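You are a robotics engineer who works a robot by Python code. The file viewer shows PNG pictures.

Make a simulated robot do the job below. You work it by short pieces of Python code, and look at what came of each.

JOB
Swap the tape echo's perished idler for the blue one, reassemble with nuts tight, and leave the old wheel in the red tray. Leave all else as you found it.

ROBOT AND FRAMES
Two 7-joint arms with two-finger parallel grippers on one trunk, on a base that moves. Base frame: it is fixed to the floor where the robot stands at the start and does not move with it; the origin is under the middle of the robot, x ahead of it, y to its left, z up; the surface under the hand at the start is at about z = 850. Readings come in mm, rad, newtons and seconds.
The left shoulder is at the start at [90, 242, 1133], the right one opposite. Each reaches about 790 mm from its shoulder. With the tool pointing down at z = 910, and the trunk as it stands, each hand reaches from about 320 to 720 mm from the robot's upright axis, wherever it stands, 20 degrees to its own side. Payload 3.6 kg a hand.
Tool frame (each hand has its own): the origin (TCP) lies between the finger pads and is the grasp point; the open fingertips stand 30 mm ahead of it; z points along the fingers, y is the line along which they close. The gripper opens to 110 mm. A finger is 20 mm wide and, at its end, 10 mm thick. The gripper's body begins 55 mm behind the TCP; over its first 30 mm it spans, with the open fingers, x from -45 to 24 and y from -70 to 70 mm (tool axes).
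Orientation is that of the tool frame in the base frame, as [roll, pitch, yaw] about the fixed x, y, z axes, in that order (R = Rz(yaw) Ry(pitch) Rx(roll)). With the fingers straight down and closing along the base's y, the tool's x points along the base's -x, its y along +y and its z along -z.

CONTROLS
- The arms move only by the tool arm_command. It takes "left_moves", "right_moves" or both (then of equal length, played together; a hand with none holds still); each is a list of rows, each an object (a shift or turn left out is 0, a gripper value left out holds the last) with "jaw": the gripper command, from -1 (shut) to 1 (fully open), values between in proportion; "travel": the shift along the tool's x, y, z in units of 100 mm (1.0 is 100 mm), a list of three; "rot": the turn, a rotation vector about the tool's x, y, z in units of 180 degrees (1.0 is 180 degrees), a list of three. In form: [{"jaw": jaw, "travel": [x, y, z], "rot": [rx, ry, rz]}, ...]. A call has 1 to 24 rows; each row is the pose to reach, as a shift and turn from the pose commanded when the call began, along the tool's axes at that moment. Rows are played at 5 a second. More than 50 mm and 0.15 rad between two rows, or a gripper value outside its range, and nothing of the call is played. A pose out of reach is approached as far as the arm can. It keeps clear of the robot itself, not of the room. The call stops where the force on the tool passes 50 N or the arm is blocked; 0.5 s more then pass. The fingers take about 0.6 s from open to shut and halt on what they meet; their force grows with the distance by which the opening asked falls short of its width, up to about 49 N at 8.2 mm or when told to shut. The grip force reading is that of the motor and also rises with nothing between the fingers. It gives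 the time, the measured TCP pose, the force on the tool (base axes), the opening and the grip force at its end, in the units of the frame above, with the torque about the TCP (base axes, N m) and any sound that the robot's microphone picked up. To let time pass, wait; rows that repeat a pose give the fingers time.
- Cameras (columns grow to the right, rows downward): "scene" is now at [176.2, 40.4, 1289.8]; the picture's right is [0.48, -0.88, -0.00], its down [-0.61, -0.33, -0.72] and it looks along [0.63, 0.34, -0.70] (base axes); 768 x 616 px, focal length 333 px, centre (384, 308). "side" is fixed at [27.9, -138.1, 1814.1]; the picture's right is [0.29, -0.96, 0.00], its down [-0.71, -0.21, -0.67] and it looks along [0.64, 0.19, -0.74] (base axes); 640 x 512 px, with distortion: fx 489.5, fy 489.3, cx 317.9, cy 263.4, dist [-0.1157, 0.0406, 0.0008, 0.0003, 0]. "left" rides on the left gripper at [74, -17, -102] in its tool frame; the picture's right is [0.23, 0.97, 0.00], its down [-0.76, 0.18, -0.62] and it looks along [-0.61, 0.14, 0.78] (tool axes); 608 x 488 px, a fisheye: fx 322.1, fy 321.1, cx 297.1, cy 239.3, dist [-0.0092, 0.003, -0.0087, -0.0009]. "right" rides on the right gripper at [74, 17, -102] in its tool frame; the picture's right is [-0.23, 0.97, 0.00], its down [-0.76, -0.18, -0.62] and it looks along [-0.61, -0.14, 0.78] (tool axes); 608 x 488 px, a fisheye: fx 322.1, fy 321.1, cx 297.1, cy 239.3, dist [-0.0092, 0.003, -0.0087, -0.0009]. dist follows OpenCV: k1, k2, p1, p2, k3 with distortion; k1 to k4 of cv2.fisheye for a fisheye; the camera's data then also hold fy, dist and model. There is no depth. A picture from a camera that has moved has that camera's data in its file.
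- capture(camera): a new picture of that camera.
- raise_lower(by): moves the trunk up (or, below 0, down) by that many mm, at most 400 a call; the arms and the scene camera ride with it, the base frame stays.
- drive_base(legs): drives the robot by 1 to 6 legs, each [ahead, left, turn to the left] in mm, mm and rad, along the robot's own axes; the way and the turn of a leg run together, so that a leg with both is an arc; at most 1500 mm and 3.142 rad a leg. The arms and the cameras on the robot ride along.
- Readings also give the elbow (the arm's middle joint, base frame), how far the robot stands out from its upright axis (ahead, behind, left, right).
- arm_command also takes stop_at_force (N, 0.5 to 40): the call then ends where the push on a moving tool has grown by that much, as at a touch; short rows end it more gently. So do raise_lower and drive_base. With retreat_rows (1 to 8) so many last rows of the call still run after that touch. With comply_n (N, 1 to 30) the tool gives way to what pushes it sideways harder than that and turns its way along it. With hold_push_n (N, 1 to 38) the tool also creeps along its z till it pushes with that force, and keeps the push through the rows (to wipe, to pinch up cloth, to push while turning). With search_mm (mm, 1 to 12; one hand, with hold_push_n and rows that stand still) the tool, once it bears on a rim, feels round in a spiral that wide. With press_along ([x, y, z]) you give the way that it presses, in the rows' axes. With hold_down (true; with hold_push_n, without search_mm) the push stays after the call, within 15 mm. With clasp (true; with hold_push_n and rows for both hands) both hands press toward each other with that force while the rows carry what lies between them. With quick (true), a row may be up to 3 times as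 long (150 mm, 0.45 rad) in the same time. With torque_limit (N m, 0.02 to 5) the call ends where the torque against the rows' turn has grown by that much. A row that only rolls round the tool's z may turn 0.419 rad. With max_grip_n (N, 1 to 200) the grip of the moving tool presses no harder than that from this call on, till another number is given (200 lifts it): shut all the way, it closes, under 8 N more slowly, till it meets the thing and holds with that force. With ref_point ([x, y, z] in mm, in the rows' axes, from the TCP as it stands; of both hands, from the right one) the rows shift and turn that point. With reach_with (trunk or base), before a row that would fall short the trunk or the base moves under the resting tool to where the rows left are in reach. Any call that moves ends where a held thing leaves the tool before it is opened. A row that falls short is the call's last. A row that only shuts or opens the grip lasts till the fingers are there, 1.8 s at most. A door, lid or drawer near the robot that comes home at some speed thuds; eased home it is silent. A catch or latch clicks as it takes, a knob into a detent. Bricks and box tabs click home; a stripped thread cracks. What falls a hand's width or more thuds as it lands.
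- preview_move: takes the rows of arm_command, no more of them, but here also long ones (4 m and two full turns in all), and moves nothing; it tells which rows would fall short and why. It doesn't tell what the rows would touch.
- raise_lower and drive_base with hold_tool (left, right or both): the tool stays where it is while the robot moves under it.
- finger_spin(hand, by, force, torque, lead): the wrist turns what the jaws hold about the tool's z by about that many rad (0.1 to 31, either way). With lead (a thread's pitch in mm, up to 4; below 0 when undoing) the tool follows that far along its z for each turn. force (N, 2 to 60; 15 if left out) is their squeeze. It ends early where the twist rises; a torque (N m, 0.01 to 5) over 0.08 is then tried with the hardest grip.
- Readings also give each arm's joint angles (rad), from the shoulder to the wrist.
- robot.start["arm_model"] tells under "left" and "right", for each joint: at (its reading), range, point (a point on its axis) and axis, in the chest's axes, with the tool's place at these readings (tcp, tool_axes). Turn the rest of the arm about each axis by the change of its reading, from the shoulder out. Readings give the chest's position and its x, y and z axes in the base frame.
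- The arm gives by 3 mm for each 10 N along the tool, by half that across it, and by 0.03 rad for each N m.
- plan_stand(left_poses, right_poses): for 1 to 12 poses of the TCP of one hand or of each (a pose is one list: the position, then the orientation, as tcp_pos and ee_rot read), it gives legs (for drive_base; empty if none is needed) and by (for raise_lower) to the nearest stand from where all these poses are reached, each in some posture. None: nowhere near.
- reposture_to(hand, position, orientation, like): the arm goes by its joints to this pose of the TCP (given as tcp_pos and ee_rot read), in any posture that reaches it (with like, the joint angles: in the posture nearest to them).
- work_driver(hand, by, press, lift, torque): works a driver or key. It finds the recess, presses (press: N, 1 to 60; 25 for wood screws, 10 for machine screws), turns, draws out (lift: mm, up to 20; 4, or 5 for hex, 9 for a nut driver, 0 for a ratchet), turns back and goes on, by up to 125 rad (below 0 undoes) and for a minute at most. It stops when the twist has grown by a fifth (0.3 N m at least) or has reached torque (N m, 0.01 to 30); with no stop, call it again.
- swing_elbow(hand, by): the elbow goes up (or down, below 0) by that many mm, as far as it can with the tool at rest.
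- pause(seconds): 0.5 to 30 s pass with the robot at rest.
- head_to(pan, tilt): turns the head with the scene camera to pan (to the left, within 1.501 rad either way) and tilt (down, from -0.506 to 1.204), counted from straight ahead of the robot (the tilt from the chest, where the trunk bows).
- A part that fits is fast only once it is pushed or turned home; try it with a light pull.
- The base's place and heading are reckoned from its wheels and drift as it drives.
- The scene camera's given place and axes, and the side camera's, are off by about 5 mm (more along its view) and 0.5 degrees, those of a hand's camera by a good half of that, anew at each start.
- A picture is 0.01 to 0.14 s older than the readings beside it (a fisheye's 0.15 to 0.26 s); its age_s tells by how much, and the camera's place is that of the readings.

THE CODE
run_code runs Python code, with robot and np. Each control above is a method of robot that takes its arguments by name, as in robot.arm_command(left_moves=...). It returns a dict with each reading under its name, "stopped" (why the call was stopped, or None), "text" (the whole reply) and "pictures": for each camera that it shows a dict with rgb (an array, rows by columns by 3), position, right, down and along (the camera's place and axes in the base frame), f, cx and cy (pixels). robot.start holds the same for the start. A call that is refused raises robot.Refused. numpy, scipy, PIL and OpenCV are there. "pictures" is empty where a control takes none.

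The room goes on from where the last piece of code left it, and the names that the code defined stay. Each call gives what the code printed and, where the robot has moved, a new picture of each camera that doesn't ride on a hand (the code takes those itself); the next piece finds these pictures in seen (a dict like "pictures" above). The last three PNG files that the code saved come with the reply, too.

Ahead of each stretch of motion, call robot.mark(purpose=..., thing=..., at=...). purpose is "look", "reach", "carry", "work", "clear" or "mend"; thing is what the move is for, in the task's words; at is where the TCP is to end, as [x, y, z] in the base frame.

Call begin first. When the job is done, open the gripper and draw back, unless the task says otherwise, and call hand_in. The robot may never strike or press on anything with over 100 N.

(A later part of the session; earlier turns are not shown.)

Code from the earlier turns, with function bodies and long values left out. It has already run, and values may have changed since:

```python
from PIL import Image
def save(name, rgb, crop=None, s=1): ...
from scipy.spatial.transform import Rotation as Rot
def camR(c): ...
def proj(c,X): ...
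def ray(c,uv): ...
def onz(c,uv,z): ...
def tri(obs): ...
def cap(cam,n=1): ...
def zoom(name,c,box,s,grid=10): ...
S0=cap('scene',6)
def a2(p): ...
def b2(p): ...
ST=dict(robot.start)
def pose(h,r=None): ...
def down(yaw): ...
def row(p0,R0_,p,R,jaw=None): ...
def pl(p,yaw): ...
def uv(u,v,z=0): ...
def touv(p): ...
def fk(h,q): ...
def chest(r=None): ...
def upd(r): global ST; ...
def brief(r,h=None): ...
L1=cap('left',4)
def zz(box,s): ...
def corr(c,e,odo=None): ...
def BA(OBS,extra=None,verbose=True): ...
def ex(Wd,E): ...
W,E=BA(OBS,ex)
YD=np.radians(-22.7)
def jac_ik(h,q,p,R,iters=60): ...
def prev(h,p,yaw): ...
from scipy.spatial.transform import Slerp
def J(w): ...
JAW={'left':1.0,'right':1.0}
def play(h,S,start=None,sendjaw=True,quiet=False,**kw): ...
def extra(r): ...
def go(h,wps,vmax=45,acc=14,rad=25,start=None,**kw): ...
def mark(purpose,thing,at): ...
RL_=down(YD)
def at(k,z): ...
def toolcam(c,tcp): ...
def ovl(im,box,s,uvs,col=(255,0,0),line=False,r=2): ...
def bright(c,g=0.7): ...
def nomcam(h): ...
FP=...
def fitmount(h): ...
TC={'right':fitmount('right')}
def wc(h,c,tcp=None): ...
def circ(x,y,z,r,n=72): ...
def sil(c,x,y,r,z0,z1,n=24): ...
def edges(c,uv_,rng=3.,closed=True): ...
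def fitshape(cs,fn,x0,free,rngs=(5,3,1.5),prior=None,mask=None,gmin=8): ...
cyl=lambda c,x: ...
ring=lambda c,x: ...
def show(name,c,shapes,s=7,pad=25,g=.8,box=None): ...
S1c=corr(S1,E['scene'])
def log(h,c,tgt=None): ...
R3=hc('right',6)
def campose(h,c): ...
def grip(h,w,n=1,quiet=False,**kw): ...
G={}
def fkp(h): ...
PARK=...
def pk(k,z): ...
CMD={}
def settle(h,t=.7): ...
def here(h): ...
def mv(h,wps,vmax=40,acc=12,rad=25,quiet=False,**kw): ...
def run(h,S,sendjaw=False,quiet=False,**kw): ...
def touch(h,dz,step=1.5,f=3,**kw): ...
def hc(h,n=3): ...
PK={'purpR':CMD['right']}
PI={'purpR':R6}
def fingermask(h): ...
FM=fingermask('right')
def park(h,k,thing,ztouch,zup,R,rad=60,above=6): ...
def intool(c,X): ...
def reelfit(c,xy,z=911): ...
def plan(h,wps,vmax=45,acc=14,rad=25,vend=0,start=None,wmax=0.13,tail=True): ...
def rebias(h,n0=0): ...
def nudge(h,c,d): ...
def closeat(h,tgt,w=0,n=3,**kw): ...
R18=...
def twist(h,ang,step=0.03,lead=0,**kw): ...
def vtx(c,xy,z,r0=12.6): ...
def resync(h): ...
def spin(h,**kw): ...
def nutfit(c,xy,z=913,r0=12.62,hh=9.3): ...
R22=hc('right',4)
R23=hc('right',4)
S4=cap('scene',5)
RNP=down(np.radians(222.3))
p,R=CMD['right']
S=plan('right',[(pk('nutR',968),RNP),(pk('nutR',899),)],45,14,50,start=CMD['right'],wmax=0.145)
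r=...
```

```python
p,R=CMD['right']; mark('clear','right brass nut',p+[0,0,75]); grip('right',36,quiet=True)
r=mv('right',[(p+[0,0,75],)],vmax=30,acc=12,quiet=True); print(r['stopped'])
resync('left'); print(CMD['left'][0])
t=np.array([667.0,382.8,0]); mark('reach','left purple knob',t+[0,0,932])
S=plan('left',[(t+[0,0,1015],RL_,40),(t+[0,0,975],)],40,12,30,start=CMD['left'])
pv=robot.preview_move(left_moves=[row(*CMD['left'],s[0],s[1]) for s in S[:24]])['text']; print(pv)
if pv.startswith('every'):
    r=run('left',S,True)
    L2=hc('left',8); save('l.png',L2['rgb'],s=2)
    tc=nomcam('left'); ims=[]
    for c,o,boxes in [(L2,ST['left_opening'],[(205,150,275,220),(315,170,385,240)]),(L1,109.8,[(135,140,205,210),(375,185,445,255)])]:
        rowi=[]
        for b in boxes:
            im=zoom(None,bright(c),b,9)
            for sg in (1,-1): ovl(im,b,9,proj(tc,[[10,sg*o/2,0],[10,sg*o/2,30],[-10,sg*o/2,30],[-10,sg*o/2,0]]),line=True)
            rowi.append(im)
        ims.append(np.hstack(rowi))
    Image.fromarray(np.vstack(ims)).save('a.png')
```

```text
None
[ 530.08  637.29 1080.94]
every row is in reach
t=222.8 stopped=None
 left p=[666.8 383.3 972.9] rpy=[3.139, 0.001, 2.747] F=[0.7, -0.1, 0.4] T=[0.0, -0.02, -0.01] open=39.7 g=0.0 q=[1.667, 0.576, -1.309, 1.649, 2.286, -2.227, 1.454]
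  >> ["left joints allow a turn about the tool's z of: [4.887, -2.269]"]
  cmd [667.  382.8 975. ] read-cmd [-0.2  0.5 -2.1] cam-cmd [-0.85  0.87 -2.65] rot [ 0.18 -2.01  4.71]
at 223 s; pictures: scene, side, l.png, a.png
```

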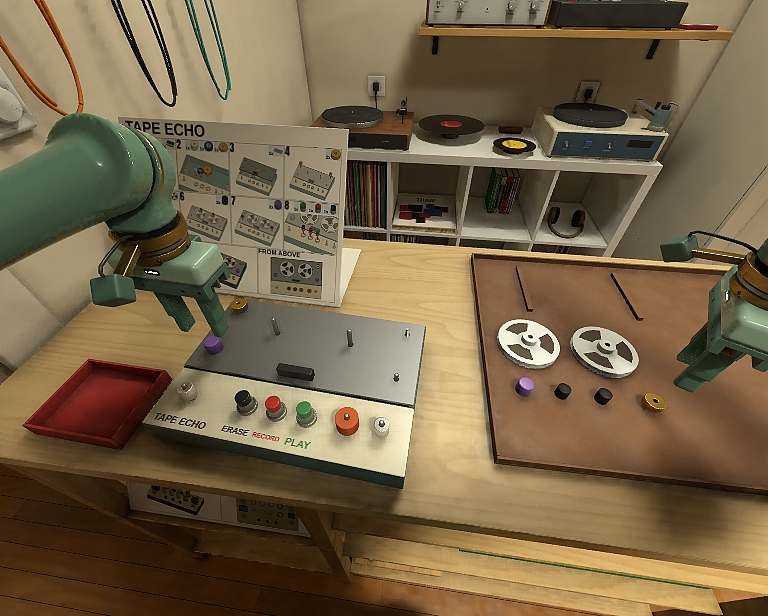

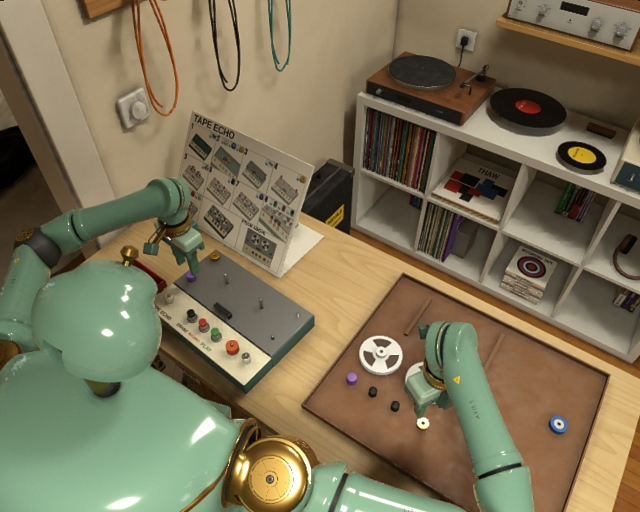

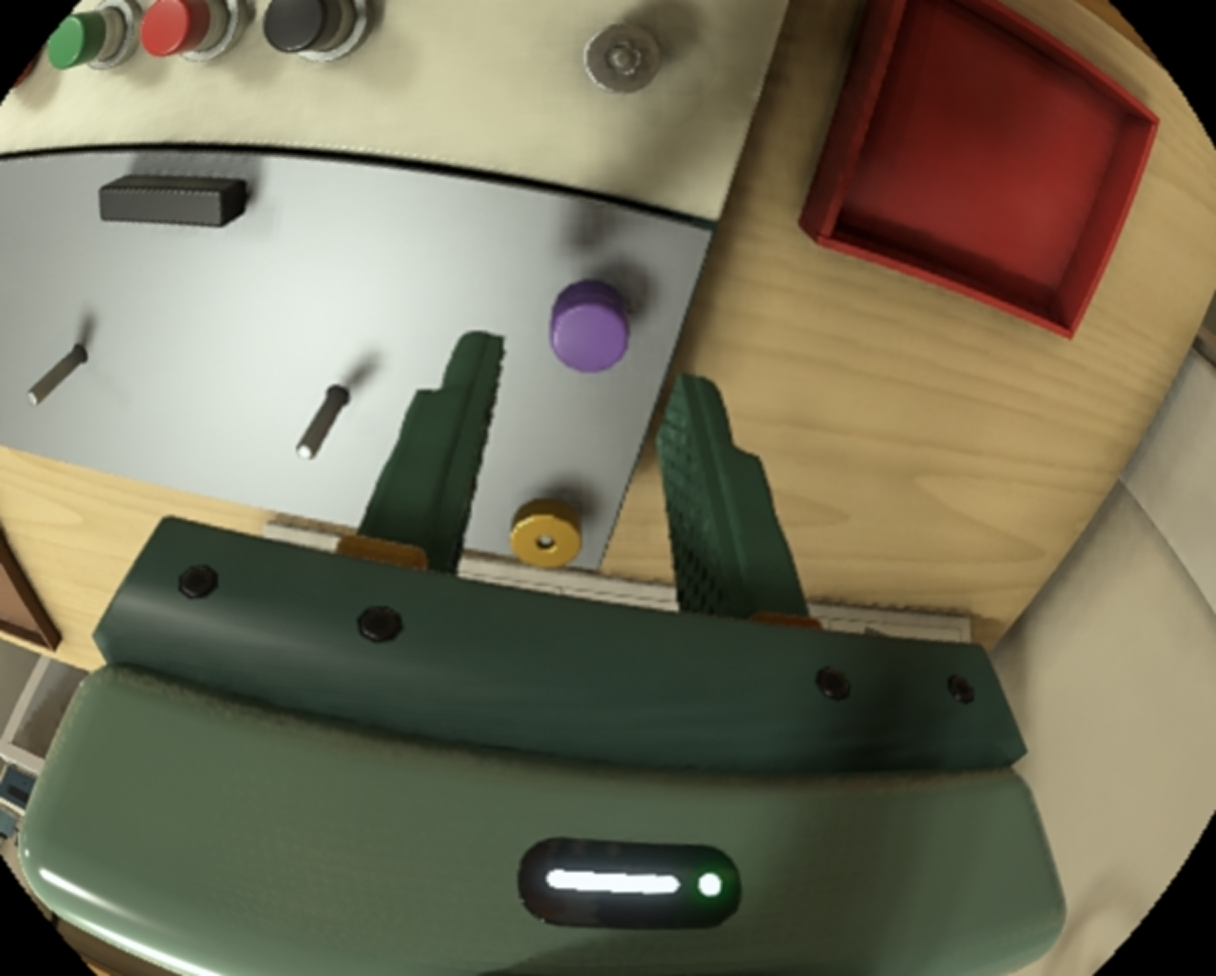

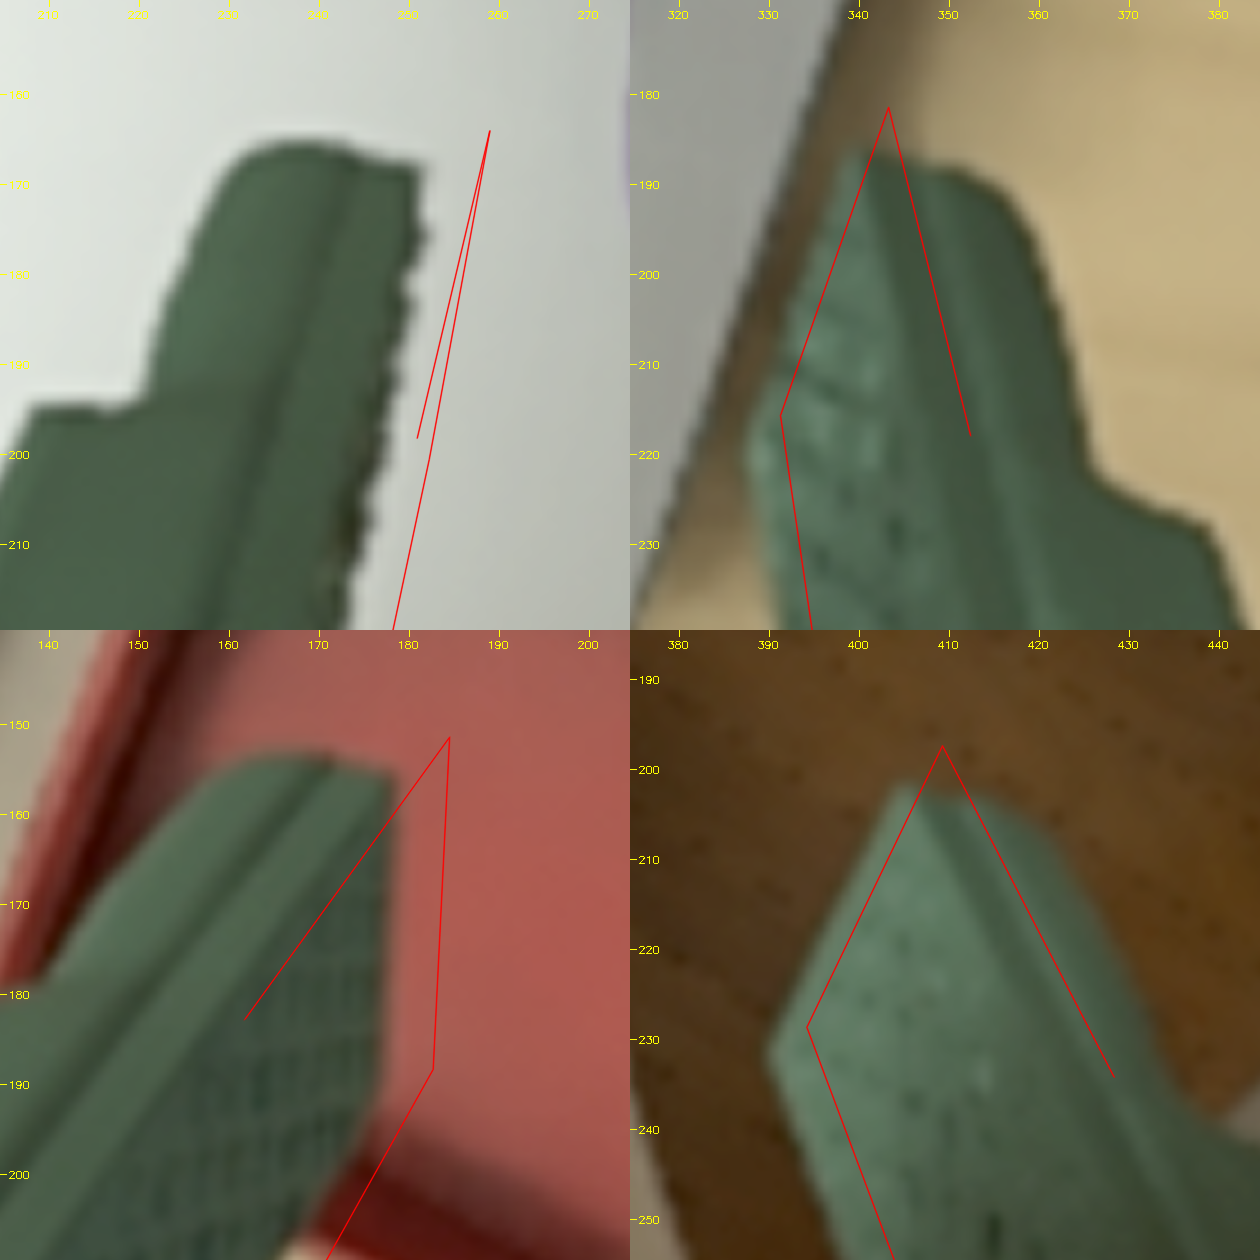

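```python
FP['left']=[([10,-19.85,30],(252,167.6)),([10,19.85,30],(338.8,186.2)),([-10,19.85,30],(327.3,220)),([10,-54.9,30],(178.8,155.3)),([-10,-54.9,30],(177,191)),([10,54.9,30],(404.7,201)),([-10,54.9,30],(389.3,231.5))]
TC['left']=fitmount('left')
L2=wc('left',L2)
def cylfit(c,xy,z,r0,hh,rngs=(6,4,2,1.5),mask=FM):
    fn=lambda c,x: sil(c,x[0],x[1],r0,x[2]-hh,x[2])
    x,e,_=fitshape(c,fn,[*xy,z],[0,1,2],mask=mask,rngs=rngs); return x,intool(c,x),e
for cc in (R3,G['purpR']): print(fitshape(cc,cyl,[564,134.3,11.2,899.5,915],[0,1,2,3],mask=FM)[:2], cylfit(cc,(564,134.3),915,11.2,15.5))
x0=onz(L2,(294.5,167),915); print(x0)
xkL,e,_=fitshape(L2,cyl,[*x0[:2],11.2,899.5,915],[0,1,2,3],mask=FM); print(xkL,e); print(cylfit(L2,x0[:2],915,11.2,15.5))
x0=onz(L2,(272.5,270.5),913); xnL,e,_=fitshape(L2,cyl,[*x0[:2],12.6,903.7,913],[0,1,2,3],mask=FM); print(xnL,e)
show('a.png',L2,[cyl(L2,xkL),cyl(L2,xnL)],s=6,pad=15)
```

```text
left [ 2.23 -2.13  0.69  1.54 -2.39  2.13] [  75.71  -15.11 -100.13] [ 1.14  0.16 -0.67 -1.02 -1.11 -0.6  -0.21 -0.25  0.14  0.84  0.28  0.1   0.51  0.85]
(array([564.32, 134.3 ,  11.26, 899.9 , 915.  ]), 0.23669434772538978) (array([564.36, 134.37, 915.01]), array([-1.06,  0.86, 25.53]), 0.23818703462117716)
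code13:19: RuntimeWarning: invalid value encountered in arccos
  cp_=np.array(c['position']); a0=np.arctan2(cp_[1]-y,cp_[0]-x); d=np.hypot(cp_[0]-x,cp_[1]-y); h=np.arccos(min(r/d,.99))
(array([563.99, 134.85,  10.04, 894.26, 915.  ]), 0.2956999874375189) (array([563.55, 134.11, 914.39]), array([ 0.14, -0.11, 18.51]), 0.24788102052467093)
[665.71 384.97 915.  ]
[666.46 384.76  10.94 899.25 915.  ] 0.16386934262464953
(array([667.88, 384.51, 911.87]), array([-0.82,  1.38, 60.76]), 0.1327864058851368)
[744.37 356.02  12.52 900.84 913.  ] 0.2594305279880129
at 223 s; pictures: a.png
```

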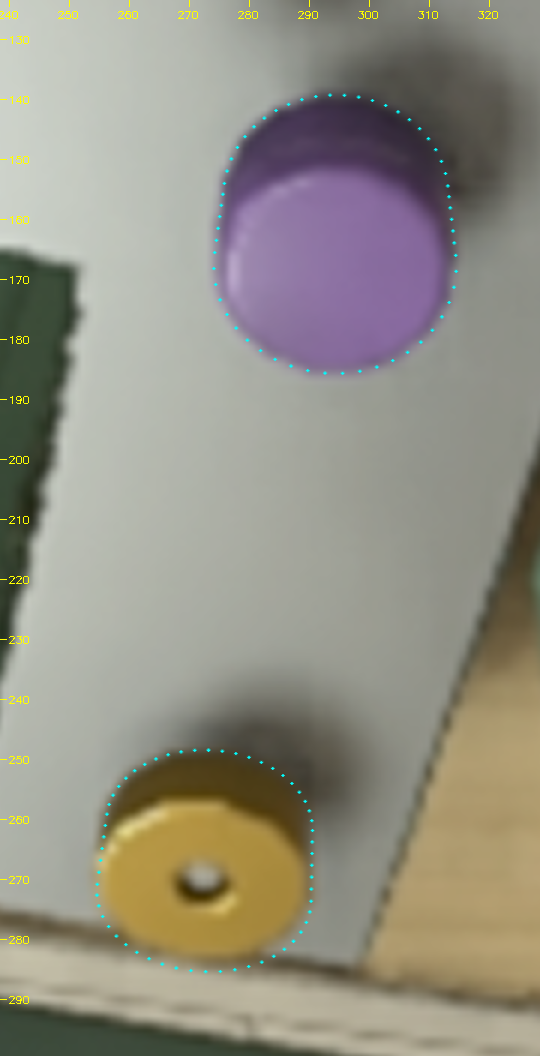

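```python
tgt=np.array([667.4,384.0,936.5]); r=mv('left',[(tgt,RL_,33)],vmax=18,acc=7)
L3=hc('left',4); X,d,e=cylfit(L3,(667,384.6),914,11.2,15.5); print(X,d,e)
show('a.png',L3,[sil(L3,X[0],X[1],11.2,X[2]-15.5,X[2])],s=6,pad=45)
if np.hypot(d[0],d[1])<2.5 and 17<d[2]<26:
    r=closeat('left',nudge('left',L3,[d[0],d[1],d[2]-19.0]),max_grip_n=35)
    G['purpL']=hc('left',4); print(cylfit(G['purpL'],X[:2],X[2],11.2,15.5)); save('b.png',G['purpL']['rgb'],(150,60,450,300),3)
    if np.linalg.norm(r['left_ft_force'])<8 and 20<r['left_opening']<24 and r['left_grip_force']>20:
        p=CMD['left'][0]; mark('work','left purple knob',p+[0,0,40])
        r=mv('left',[(p+[0,0,40],)],vmax=5,acc=2,stop_at_force=20)
        L4=hc('left',4); save('l.png',L4['rgb'],(150,20,450,300),3)
```

```text
t=224.8 stopped=None
 left p=[666.2 382.8 936.8] rpy=[3.139, -0.001, 2.747] F=[0.7, 0.1, 0.4] T=[0.03, -0.01, -0.04] open=32.9 g=0.2 q=[1.557, 0.571, -1.272, 1.648, 2.176, -2.201, 1.419]
  >> ["left joints allow a turn about the tool's z of: [4.712, -2.269]"]
  cmd [667.4 384.  936.5] read-cmd [-1.2 -1.2  0.3] cam-cmd [ 0.18  0.25 -0.18] rot [ 1.32 -0.45  4.24]
[667.29 384.51 913.39] [-0.    1.02 23.17] 0.19830899056536083
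t=225.7 stopped=None
 left p=[668.2 385.1 933.8] rpy=[-3.139, 0.0, 2.749] F=[1.5, -0.5, 3.8] T=[0.03, -0.02, -0.02] open=21.8 g=32.5 q=[1.548, 0.572, -1.269, 1.644, 2.166, -2.194, 1.408]
  >> ["left joints allow a turn about the tool's z of: [4.712, -2.269]"]
  cmd [667.79 384.95 932.34] read-cmd [0.41 0.15 1.46] cam-cmd [0.16 0.36 1.38] rot [-0.41 -0.16  4.66]
(array([684.  , 382.15, 892.66]), array([-15.87,   3.32,  41.09]), 0.6650957621780549)
t=228.2 stopped=None
 left p=[667.  386.5 970.8] rpy=[-3.141, -0.001, 2.747] F=[-0.1, -0.7, -0.7] T=[0.0, 0.0, 0.02] open=21.8 g=32.7 q=[1.653, 0.578, -1.299, 1.641, 2.281, -2.234, 1.445]
  >> ["left joints allow a turn about the tool's z of: [4.887, -2.269]", 'heard: pop']
  cmd [667.79 384.95 972.34] read-cmd [-0.79  1.55 -1.54] cam-cmd [ 0.09  1.52 -1.43] rot [1.51 2.36 4.25]
at 228 s; pictures: scene, side, a.png, b.png, l.png
```

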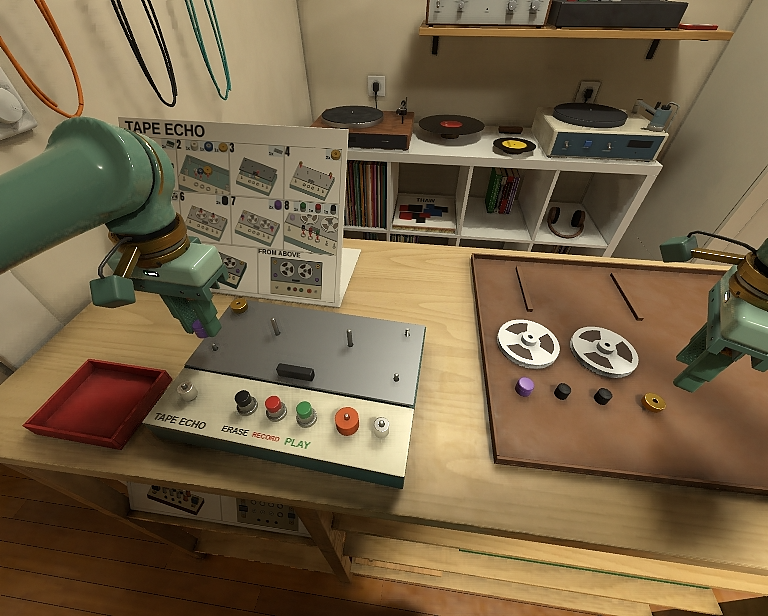

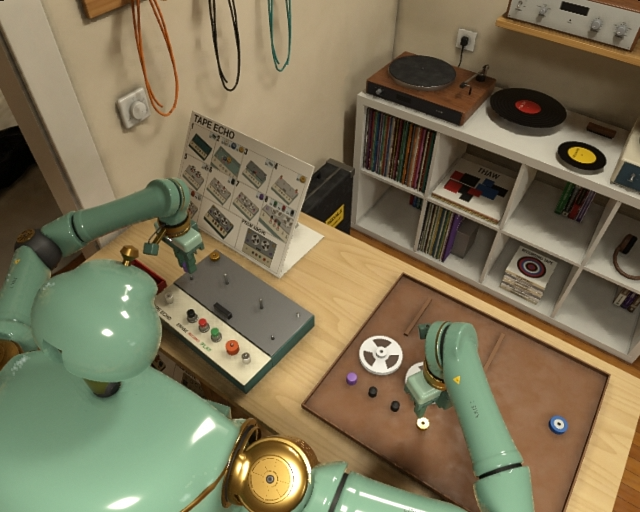

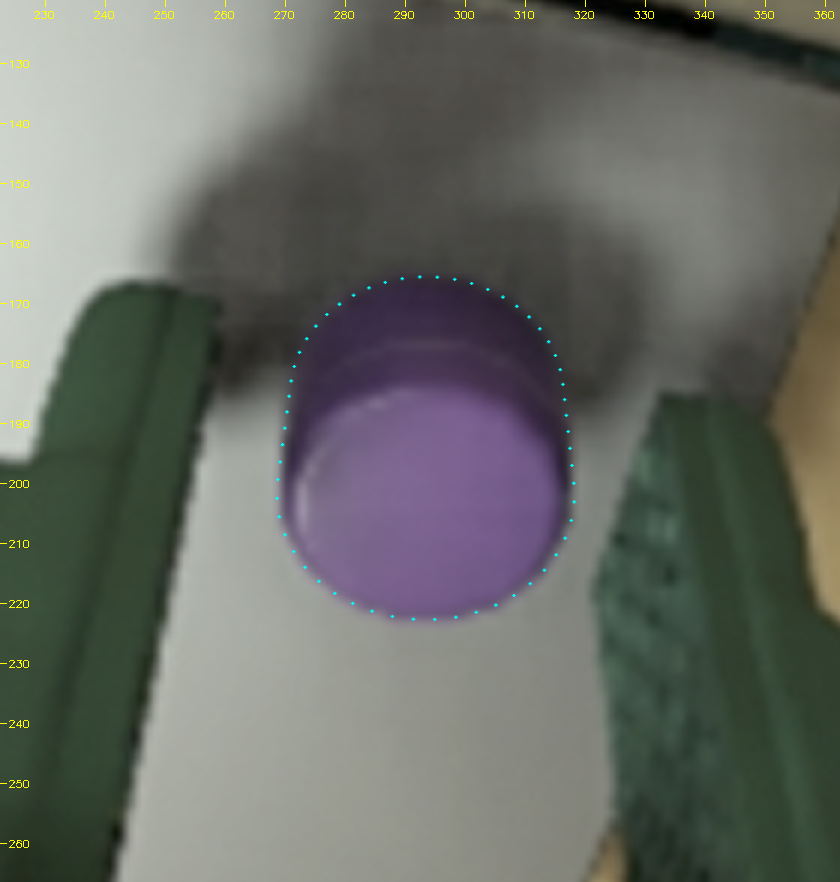

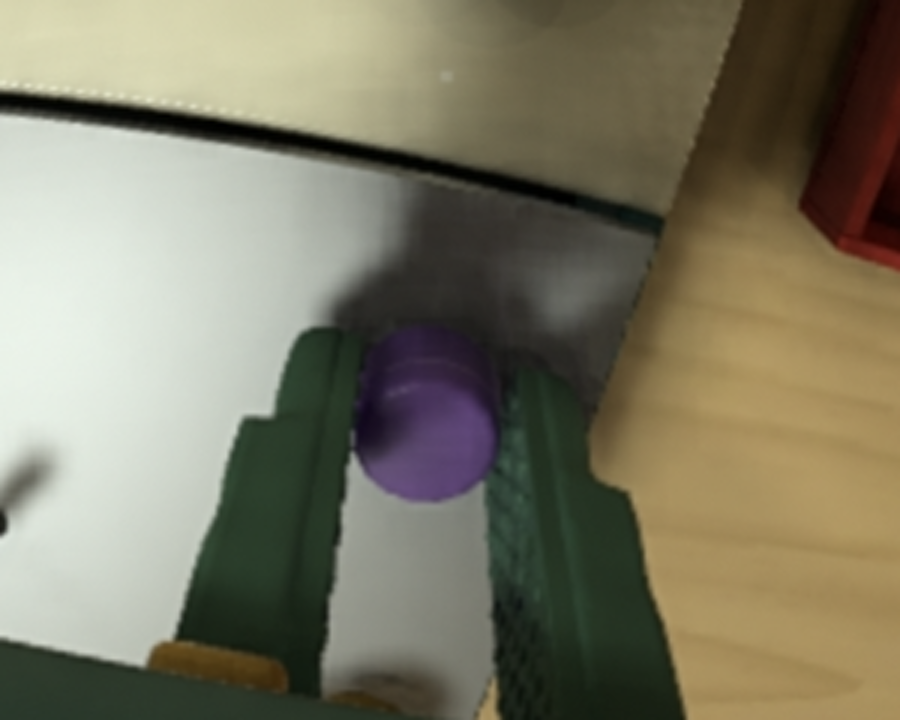

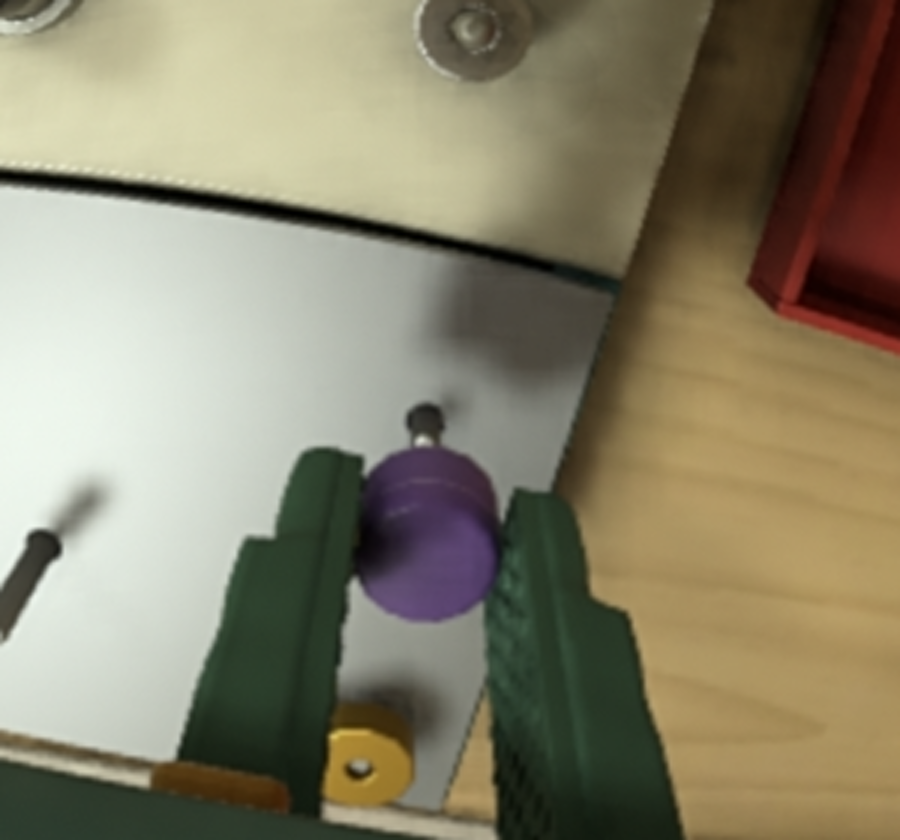

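```python
PARK['purpL']=uv(528,748); PARK['nutL']=uv(535,682)
print(cylfit(L4,(667,386),951,11.2,15.5,rngs=(3,2,1.5)))
r=park('left','purpL','left purple knob',886,965,RL_,rad=45,above=7)
save('a.png',PI['purpL']['rgb'],(100,40,500,320),2)
if r['stopped'] and 882<CMD['left'][0][2]<890:
    p=CMD['left'][0]; mark('clear','left purple knob',p+[0,0,40]); grip('left',34,quiet=True)
    t=np.array([744.6,355.0,0]); mark('reach','left brass nut',t+[0,0,933])
    r=mv('left',[(p+[0,0,90],RL_),(t+[0,0,978],RL_,40),(t+[0,0,949],)],rad=[55,20])
    L5=hc('left',5); save('l.png',L5['rgb'],(150,60,450,300),4)
    print(nutfit(L5,t[:2],912))
```

```text
(array([667.22, 386.8 , 951.44]), array([ 0.29,  0.2 , 19.42]), 0.18339209976388143)
t=233.4 stopped=stopped in row 10 (left hand): the force on the tool changed by as much as was asked; the commanded pose now lies on the row's line, as far along as the tool got
 left p=[747.2 528.9 884.2] rpy=[3.14, -0.001, 2.747] F=[0.1, -0.5, 1.5] T=[-0.02, 0.01, 0.02] open=21.8 g=32.7 q=[1.412, 0.639, -1.084, 1.196, 1.922, -2.103, 0.787]
  >> ["left joints allow a turn about the tool's z of: [3.84, -2.269]", "stopped in row 10 (left hand): the force on the tool changed by as much as was asked; the commanded pose now lies on the row's line, as far along as the tool got"]
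  cmd [746.48 530.15 884.2 ] read-cmd [ 0.72 -1.25  0.  ] cam-cmd [ 1.3  -0.5  -2.17] rot [-0.63  2.34  2.92]
t=237.6 stopped=None
 left p=[743.4 354.1 948.4] rpy=[-3.138, -0.005, 2.747] F=[0.5, 0.7, -0.5] T=[0.0, 0.01, -0.01] open=40.1 g=0.1 q=[1.609, 0.319, -1.23, 1.169, 2.101, -2.215, 1.194]
  >> ["left joints allow a turn about the tool's z of: [4.538, -2.443]"]
  cmd [744.6 355.  949. ] read-cmd [-1.2 -0.9 -0.6] cam-cmd [-0.37 -0.07 -1.88] rot [-2.36  4.14  6.48]
(array([753.75, 353.15, 898.36]), array([-9.9 ,  2.72, 49.35]), 0.7067177327253876)
at 238 s; pictures: scene, side, a.png, l.png
```

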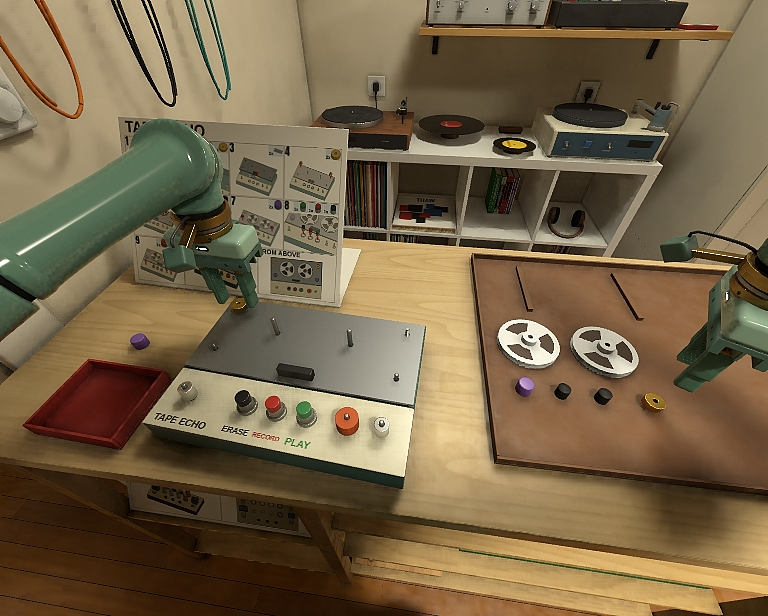

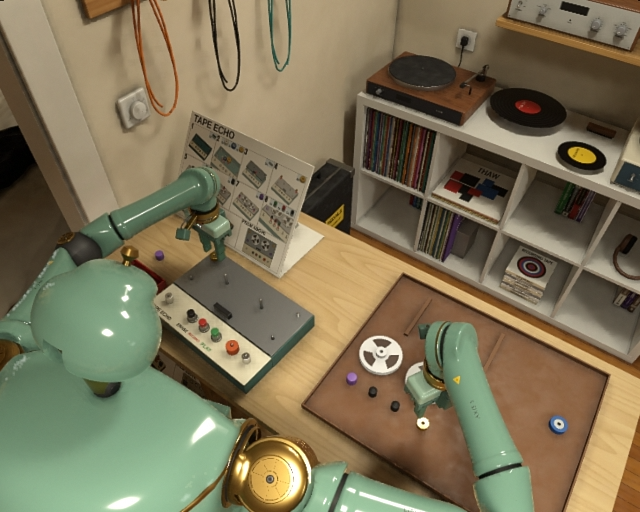

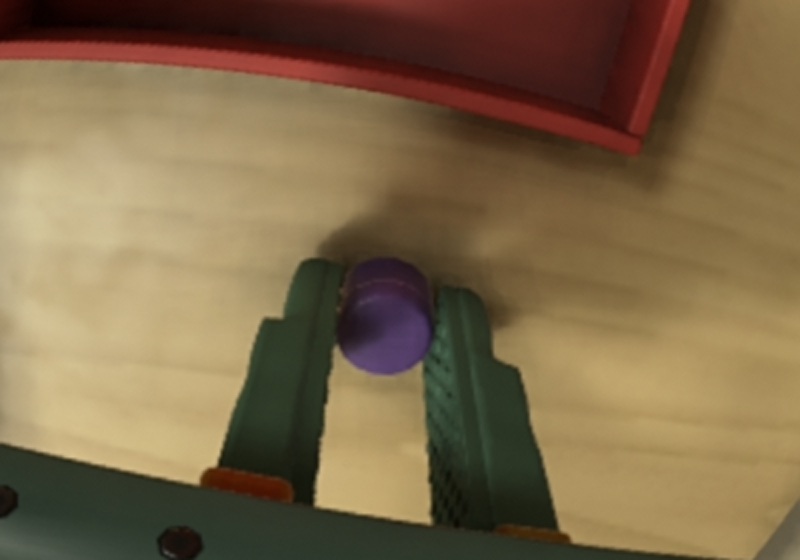

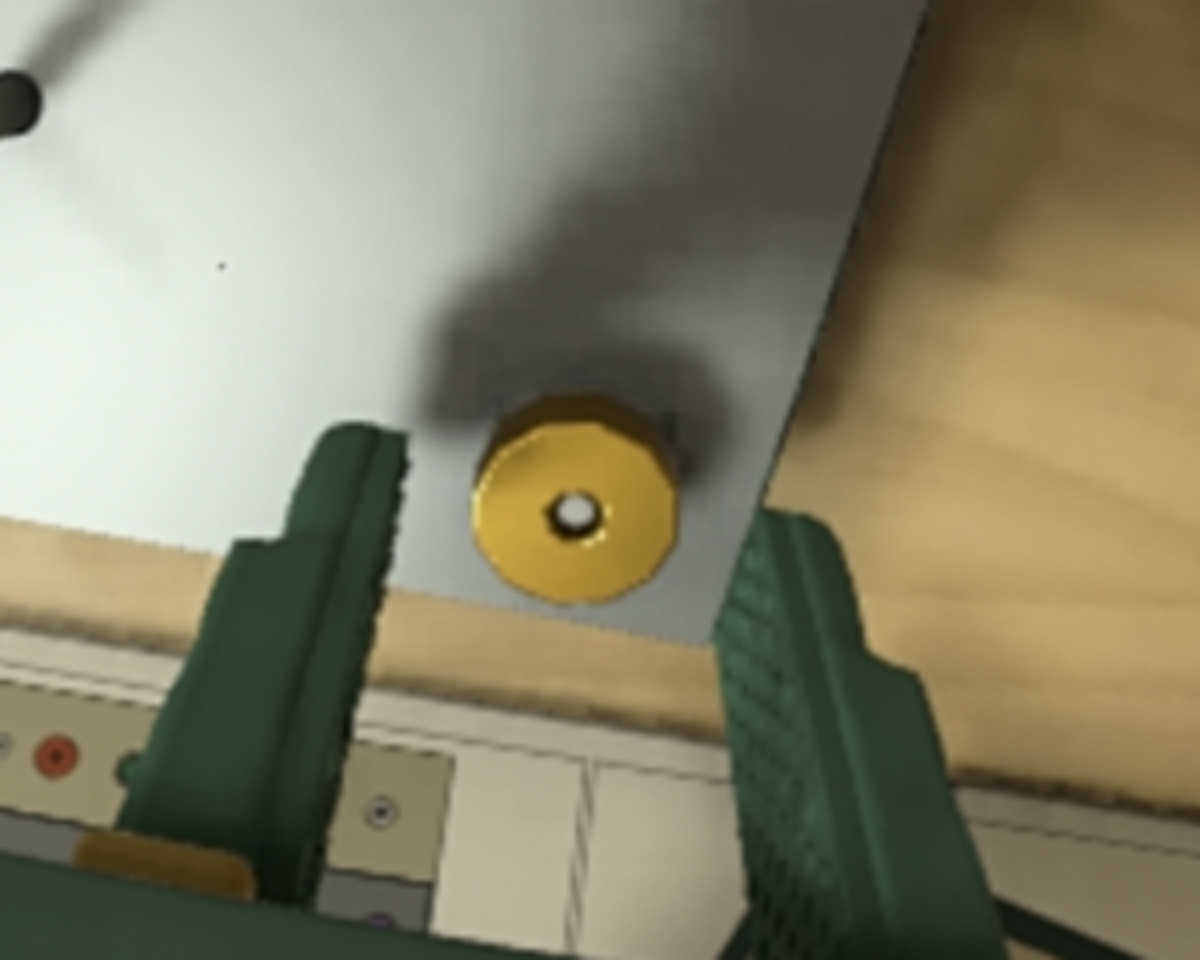

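```python
def ringfit(c,xy,z,r0,rngs=(3,2,1.5),mask=FM):
    x,e,_=fitshape(c,ring,[*xy,r0,z],[0,1,3],mask=mask,rngs=rngs); X=np.array([x[0],x[1],x[3]]); return X,intool(c,X),e
def nutfit(c,xy,z=913,r0=12.62,hh=9.3,rngs=(2.5,2,1.5)): return cylfit(c,xy,z,r0,hh,rngs)
x0=onz(L5,(150+576/4-.4,60+514/4-.4),912); print(x0)
print(ringfit(L5,x0[:2],912,12.5)); X,d,e=nutfit(L5,x0[:2],912); print(X,d,e); print(ringfit(R18,(638.5,101),913,12.5))
print(vtx(L5,X[:2],X[2]))
show('a.png',L5,[sil(L5,X[0],X[1],12.62,X[2]-9.3,X[2])],s=10,pad=12)
S0c=corr(S0,E['scene'],np.array([-1.08,2.92,-.0024])); 
for a,b in [((379.5,84.5),(120.5,119.5)),((523,120),(348.5,131)),((450.5,265),(340,307)),((340,197),(137,283))]:
    Xc,e=tri([(S0c,a),(S1c,b)]); print(touv(Xc),np.array(e).ravel())
```

```text
[743.55 355.44 912.  ]
(array([743.01, 355.43, 914.3 ]), array([ 0.96,  0.66, 33.46]), 0.2631378135701985)
[743.55 355.45 913.32] [ 0.46  0.89 34.44] 0.30849701626532955
(array([638.06, 100.61, 914.28]), array([ 0.34,  0.53, 34.84]), 0.21415680204396828)
(np.float64(9.331741208490577), np.float64(0.15455425780660523))
[ 828.89  858.74 1109.63] [-0.23  0.61  0.   -0.79]
[ 811.57  434.97 1113.3 ] [-0.06  0.11  0.02 -0.08]
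[664.38 438.39 850.73] [ 0.07 -0.07 -0.05  0.14]
[667.01 847.98 860.69] [-0.44  0.32  0.49 -0.61]
at 238 s; pictures: a.png
```

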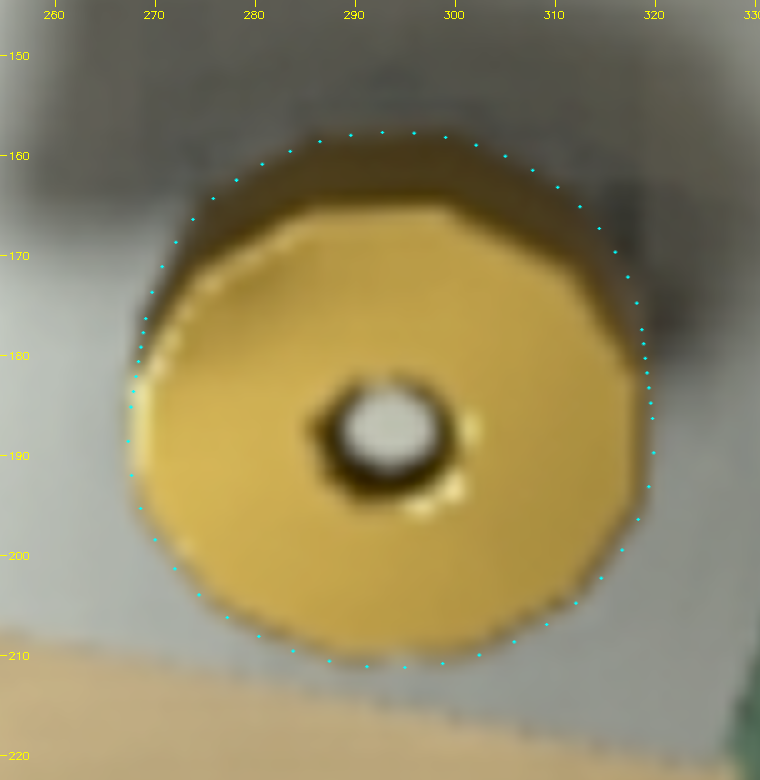

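```python
RNL=down(YD-np.radians(14))
tgt=nudge('left',L5,[d[0],d[1],d[2]-19.2]); r=mv('left',[(tgt,RNL,34)],vmax=8,acc=4)
L6=hc('left',4); X,d,e=nutfit(L6,X[:2],X[2]); print(X,d,e); save('a.png',L6['rgb'],(150,60,450,300),3)
G['nutL']=L6
if np.hypot(d[0],d[1])<1.3 and 17<d[2]<21.5:
    mark('work','left brass nut',CMD['left'][0])
    r=spin('left',by=-31,lead=-1.0,force=20,torque=0.4)
    L7=hc('left',4); print(nutfit(L7,X[:2],L7['tcp'][0][2]-19.5)); save('l.png',L7['rgb'],(150,60,450,300),4)
```

```text
t=238.8 stopped=None
 left p=[743.7 354.2 933.8] rpy=[-3.138, 0.001, 2.501] F=[0.1, -0.5, 0.2] T=[-0.06, 0.0, 0.01] open=35.2 g=0.1 q=[1.56, 0.311, -1.189, 1.171, 2.047, -2.218, 0.941]
  >> ["left joints allow a turn about the tool's z of: [4.189, -2.269]"]
  cmd [744.44 355.97 933.76] read-cmd [-0.74 -1.77  0.04] cam-cmd [ 0.86 -2.42 -0.63] rot [-3.5   2.56  2.09]
[745.5  356.11 910.05] [ 0.55  2.48 23.41] 0.32099134774615357
at 239 s; pictures: scene, side, a.png
```

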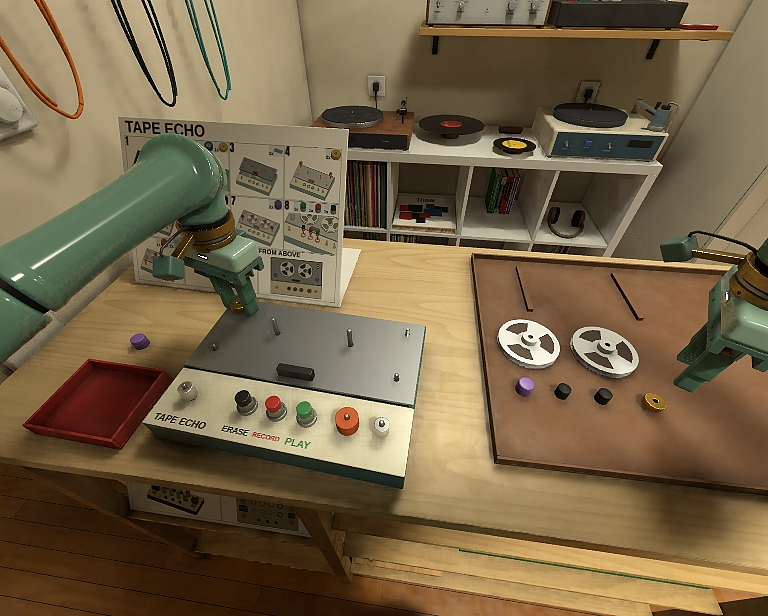

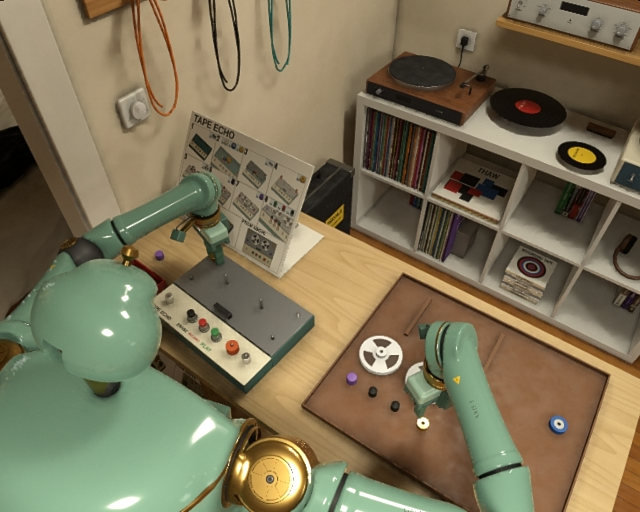

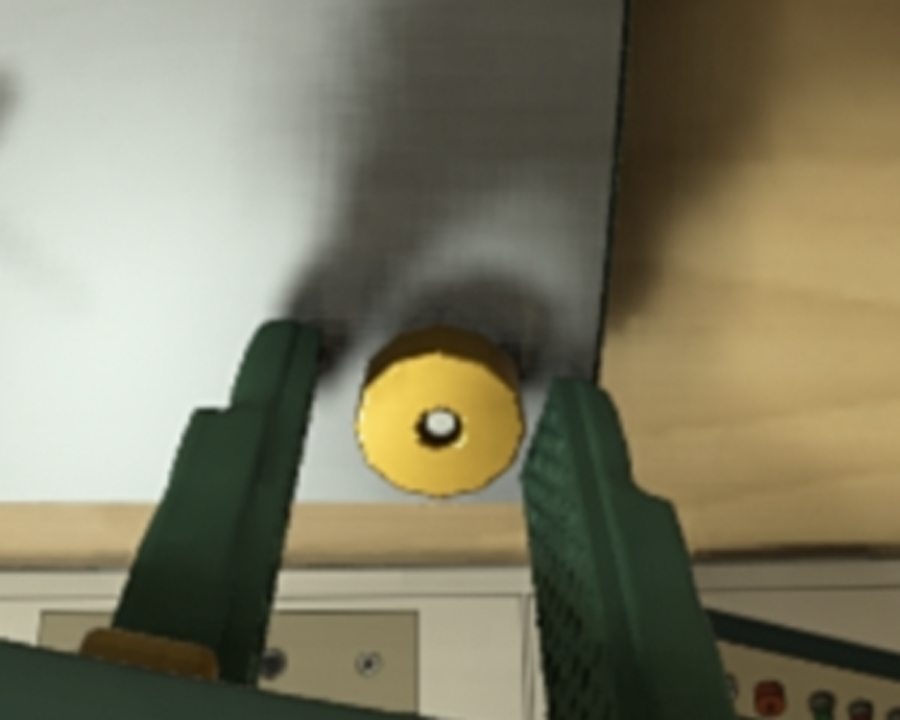

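```python
def creep(h,tgt,w=None,n=3,R=None,**kw):
    p,R0_=CMD[h]; j0=JAW[h]; R=R or R0_; sl=Slerp([0,1],Rot.concatenate([R0_,R]))
    fr=[.55,.9,1.] if n==3 else [1-(1-(i+1)/n)**2 for i in range(n)]
    return run(h,[(p+(np.array(tgt)-p)*f,sl(f),None if w is None else j0+(J(w)-j0)*f) for f in fr],w is not None,**kw)
r=creep('left',nudge('left',L6,[0.4,1.3,1.5]),30)
L6=hc('left',4); X,d,e=nutfit(L6,X[:2],912); print(X,d,e); save('a.png',L6['rgb'],(150,60,450,300),3)
G['nutL']=L6
if np.hypot(d[0],d[1])<1.3 and 17<d[2]<22:
    mark('work','left brass nut',CMD['left'][0])
    r=spin('left',by=-31,lead=-1.0,force=20,torque=0.4)
    L7=hc('left',4); print(nutfit(L7,X[:2],L7['tcp'][0][2]-19.5)); save('l.png',L7['rgb'],(150,60,450,300),4)
```

```text
t=239.5 stopped=None
 left p=[743.  356.2 931.3] rpy=[-3.138, 0.001, 2.499] F=[0.1, -0.8, 0.4] T=[0.02, 0.0, -0.01] open=29.7 g=0.1 q=[1.557, 0.316, -1.187, 1.175, 2.044, -2.217, 0.935]
  >> ["left joints allow a turn about the tool's z of: [4.189, -2.269]"]
  cmd [744.89 357.24 932.25] read-cmd [-1.89 -1.04 -0.95] cam-cmd [-0.07 -1.34 -2.07] rot [-3.84  3.35  2.02]
[745.52 356.67 908.94] [-0.92  1.55 21.79] 0.28269760634054975
at 240 s; pictures: scene, side, a.png
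```

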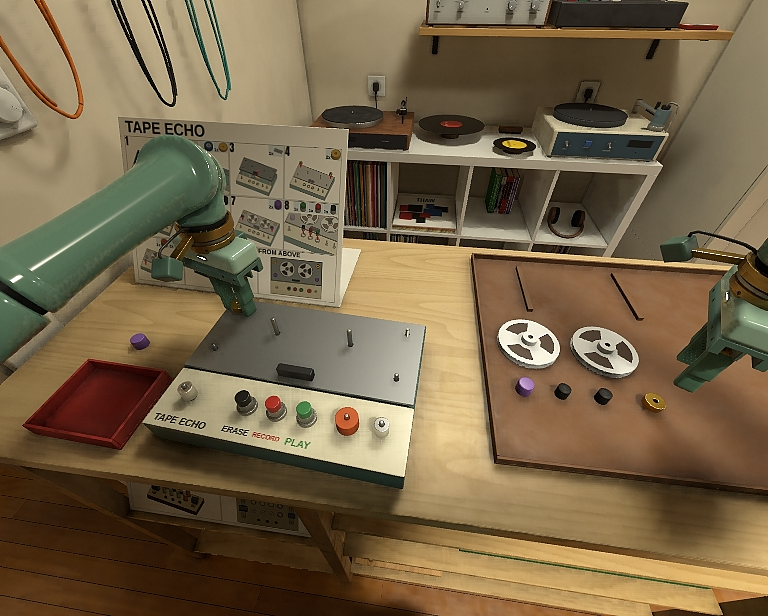

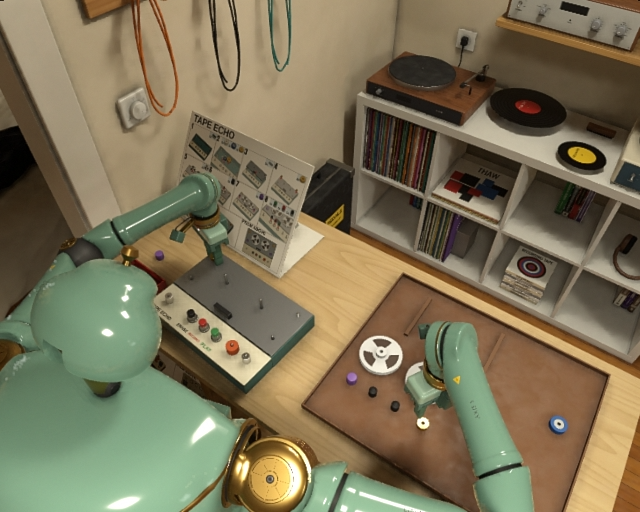

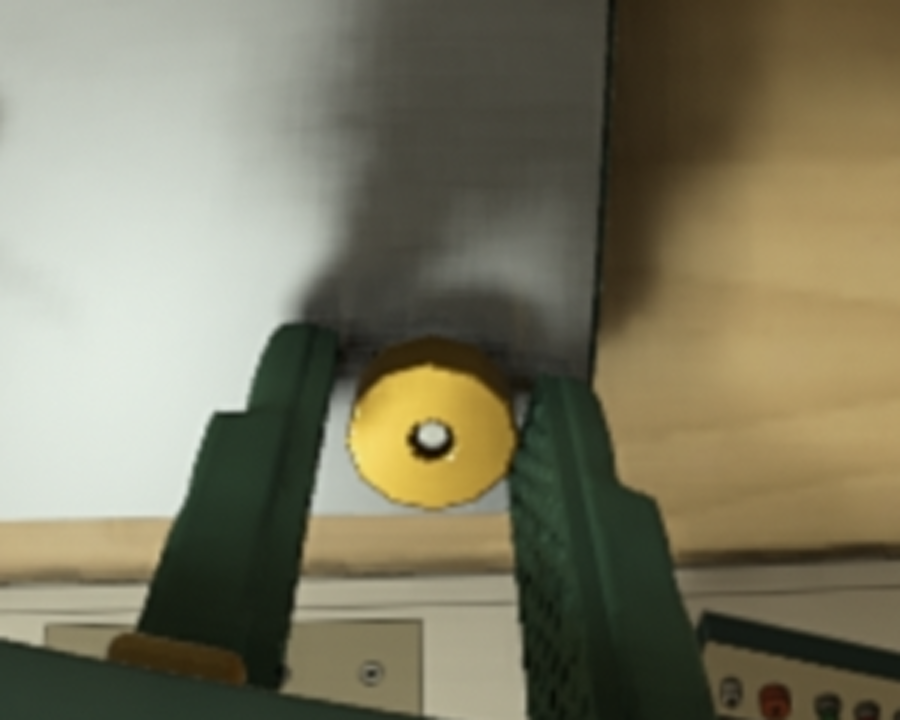

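```python
mark('work','left brass nut',CMD['left'][0])
r=closeat('left',nudge('left',L6,[0,0.5,0]))
G['nutL']=hc('left',4); print(nutfit(G['nutL'],(744.5,356.3),911)); save('a.png',G['nutL']['rgb'],(150,60,450,300),3)
if np.linalg.norm(r['left_ft_force'])<6:
    r=spin('left',by=-31,lead=-1.0,force=20,torque=0.4)
    L7=hc('left',4); print(nutfit(L7,(744.5,356.3),L7['tcp'][0][2]-20.5)); save('l.png',L7['rgb'],(150,60,450,300),4)
```

```text
t=240.6 stopped=None
 left p=[745.  355.2 932. ] rpy=[-3.141, 0.001, 2.495] F=[-1.5, -2.5, 0.6] T=[-0.04, 0.07, -0.13] open=24.1 g=29.3 q=[1.555, 0.316, -1.185, 1.176, 2.039, -2.213, 0.929]
  >> ["left joints allow a turn about the tool's z of: [4.189, -2.269]"]
  cmd [745.19 357.64 932.25] read-cmd [-0.19 -2.44 -0.25] cam-cmd [-1.1  -1.75 -1.07] rot [-2.86  0.02 -4.  ]
(array([746.18, 354.82, 909.98]), array([-1.71,  0.43, 21.61]), 0.28981514568932687)
t=311.1 stopped=None
 left p=[743.4 357.1 936.7] rpy=[-3.139, -0.007, -1.859] F=[0.2, 0.2, -0.2] T=[0.0, 0.0, 0.05] open=38.8 g=0.0 q=[1.859, 0.356, -1.737, 1.187, 2.25, -1.77, 2.651]
  >> ['fingers rolled: -17.628', 'strokes: 7']
{'stopped': None, 't': 311.1, 'fingers rolled': -17.628, 'strokes': 7}
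(array([742.92, 355.9 , 916.33]), array([ 0.29, -0.35, 19.46]), 0.2717791856676848)
at 311 s; pictures: scene, side, a.png, l.png
```

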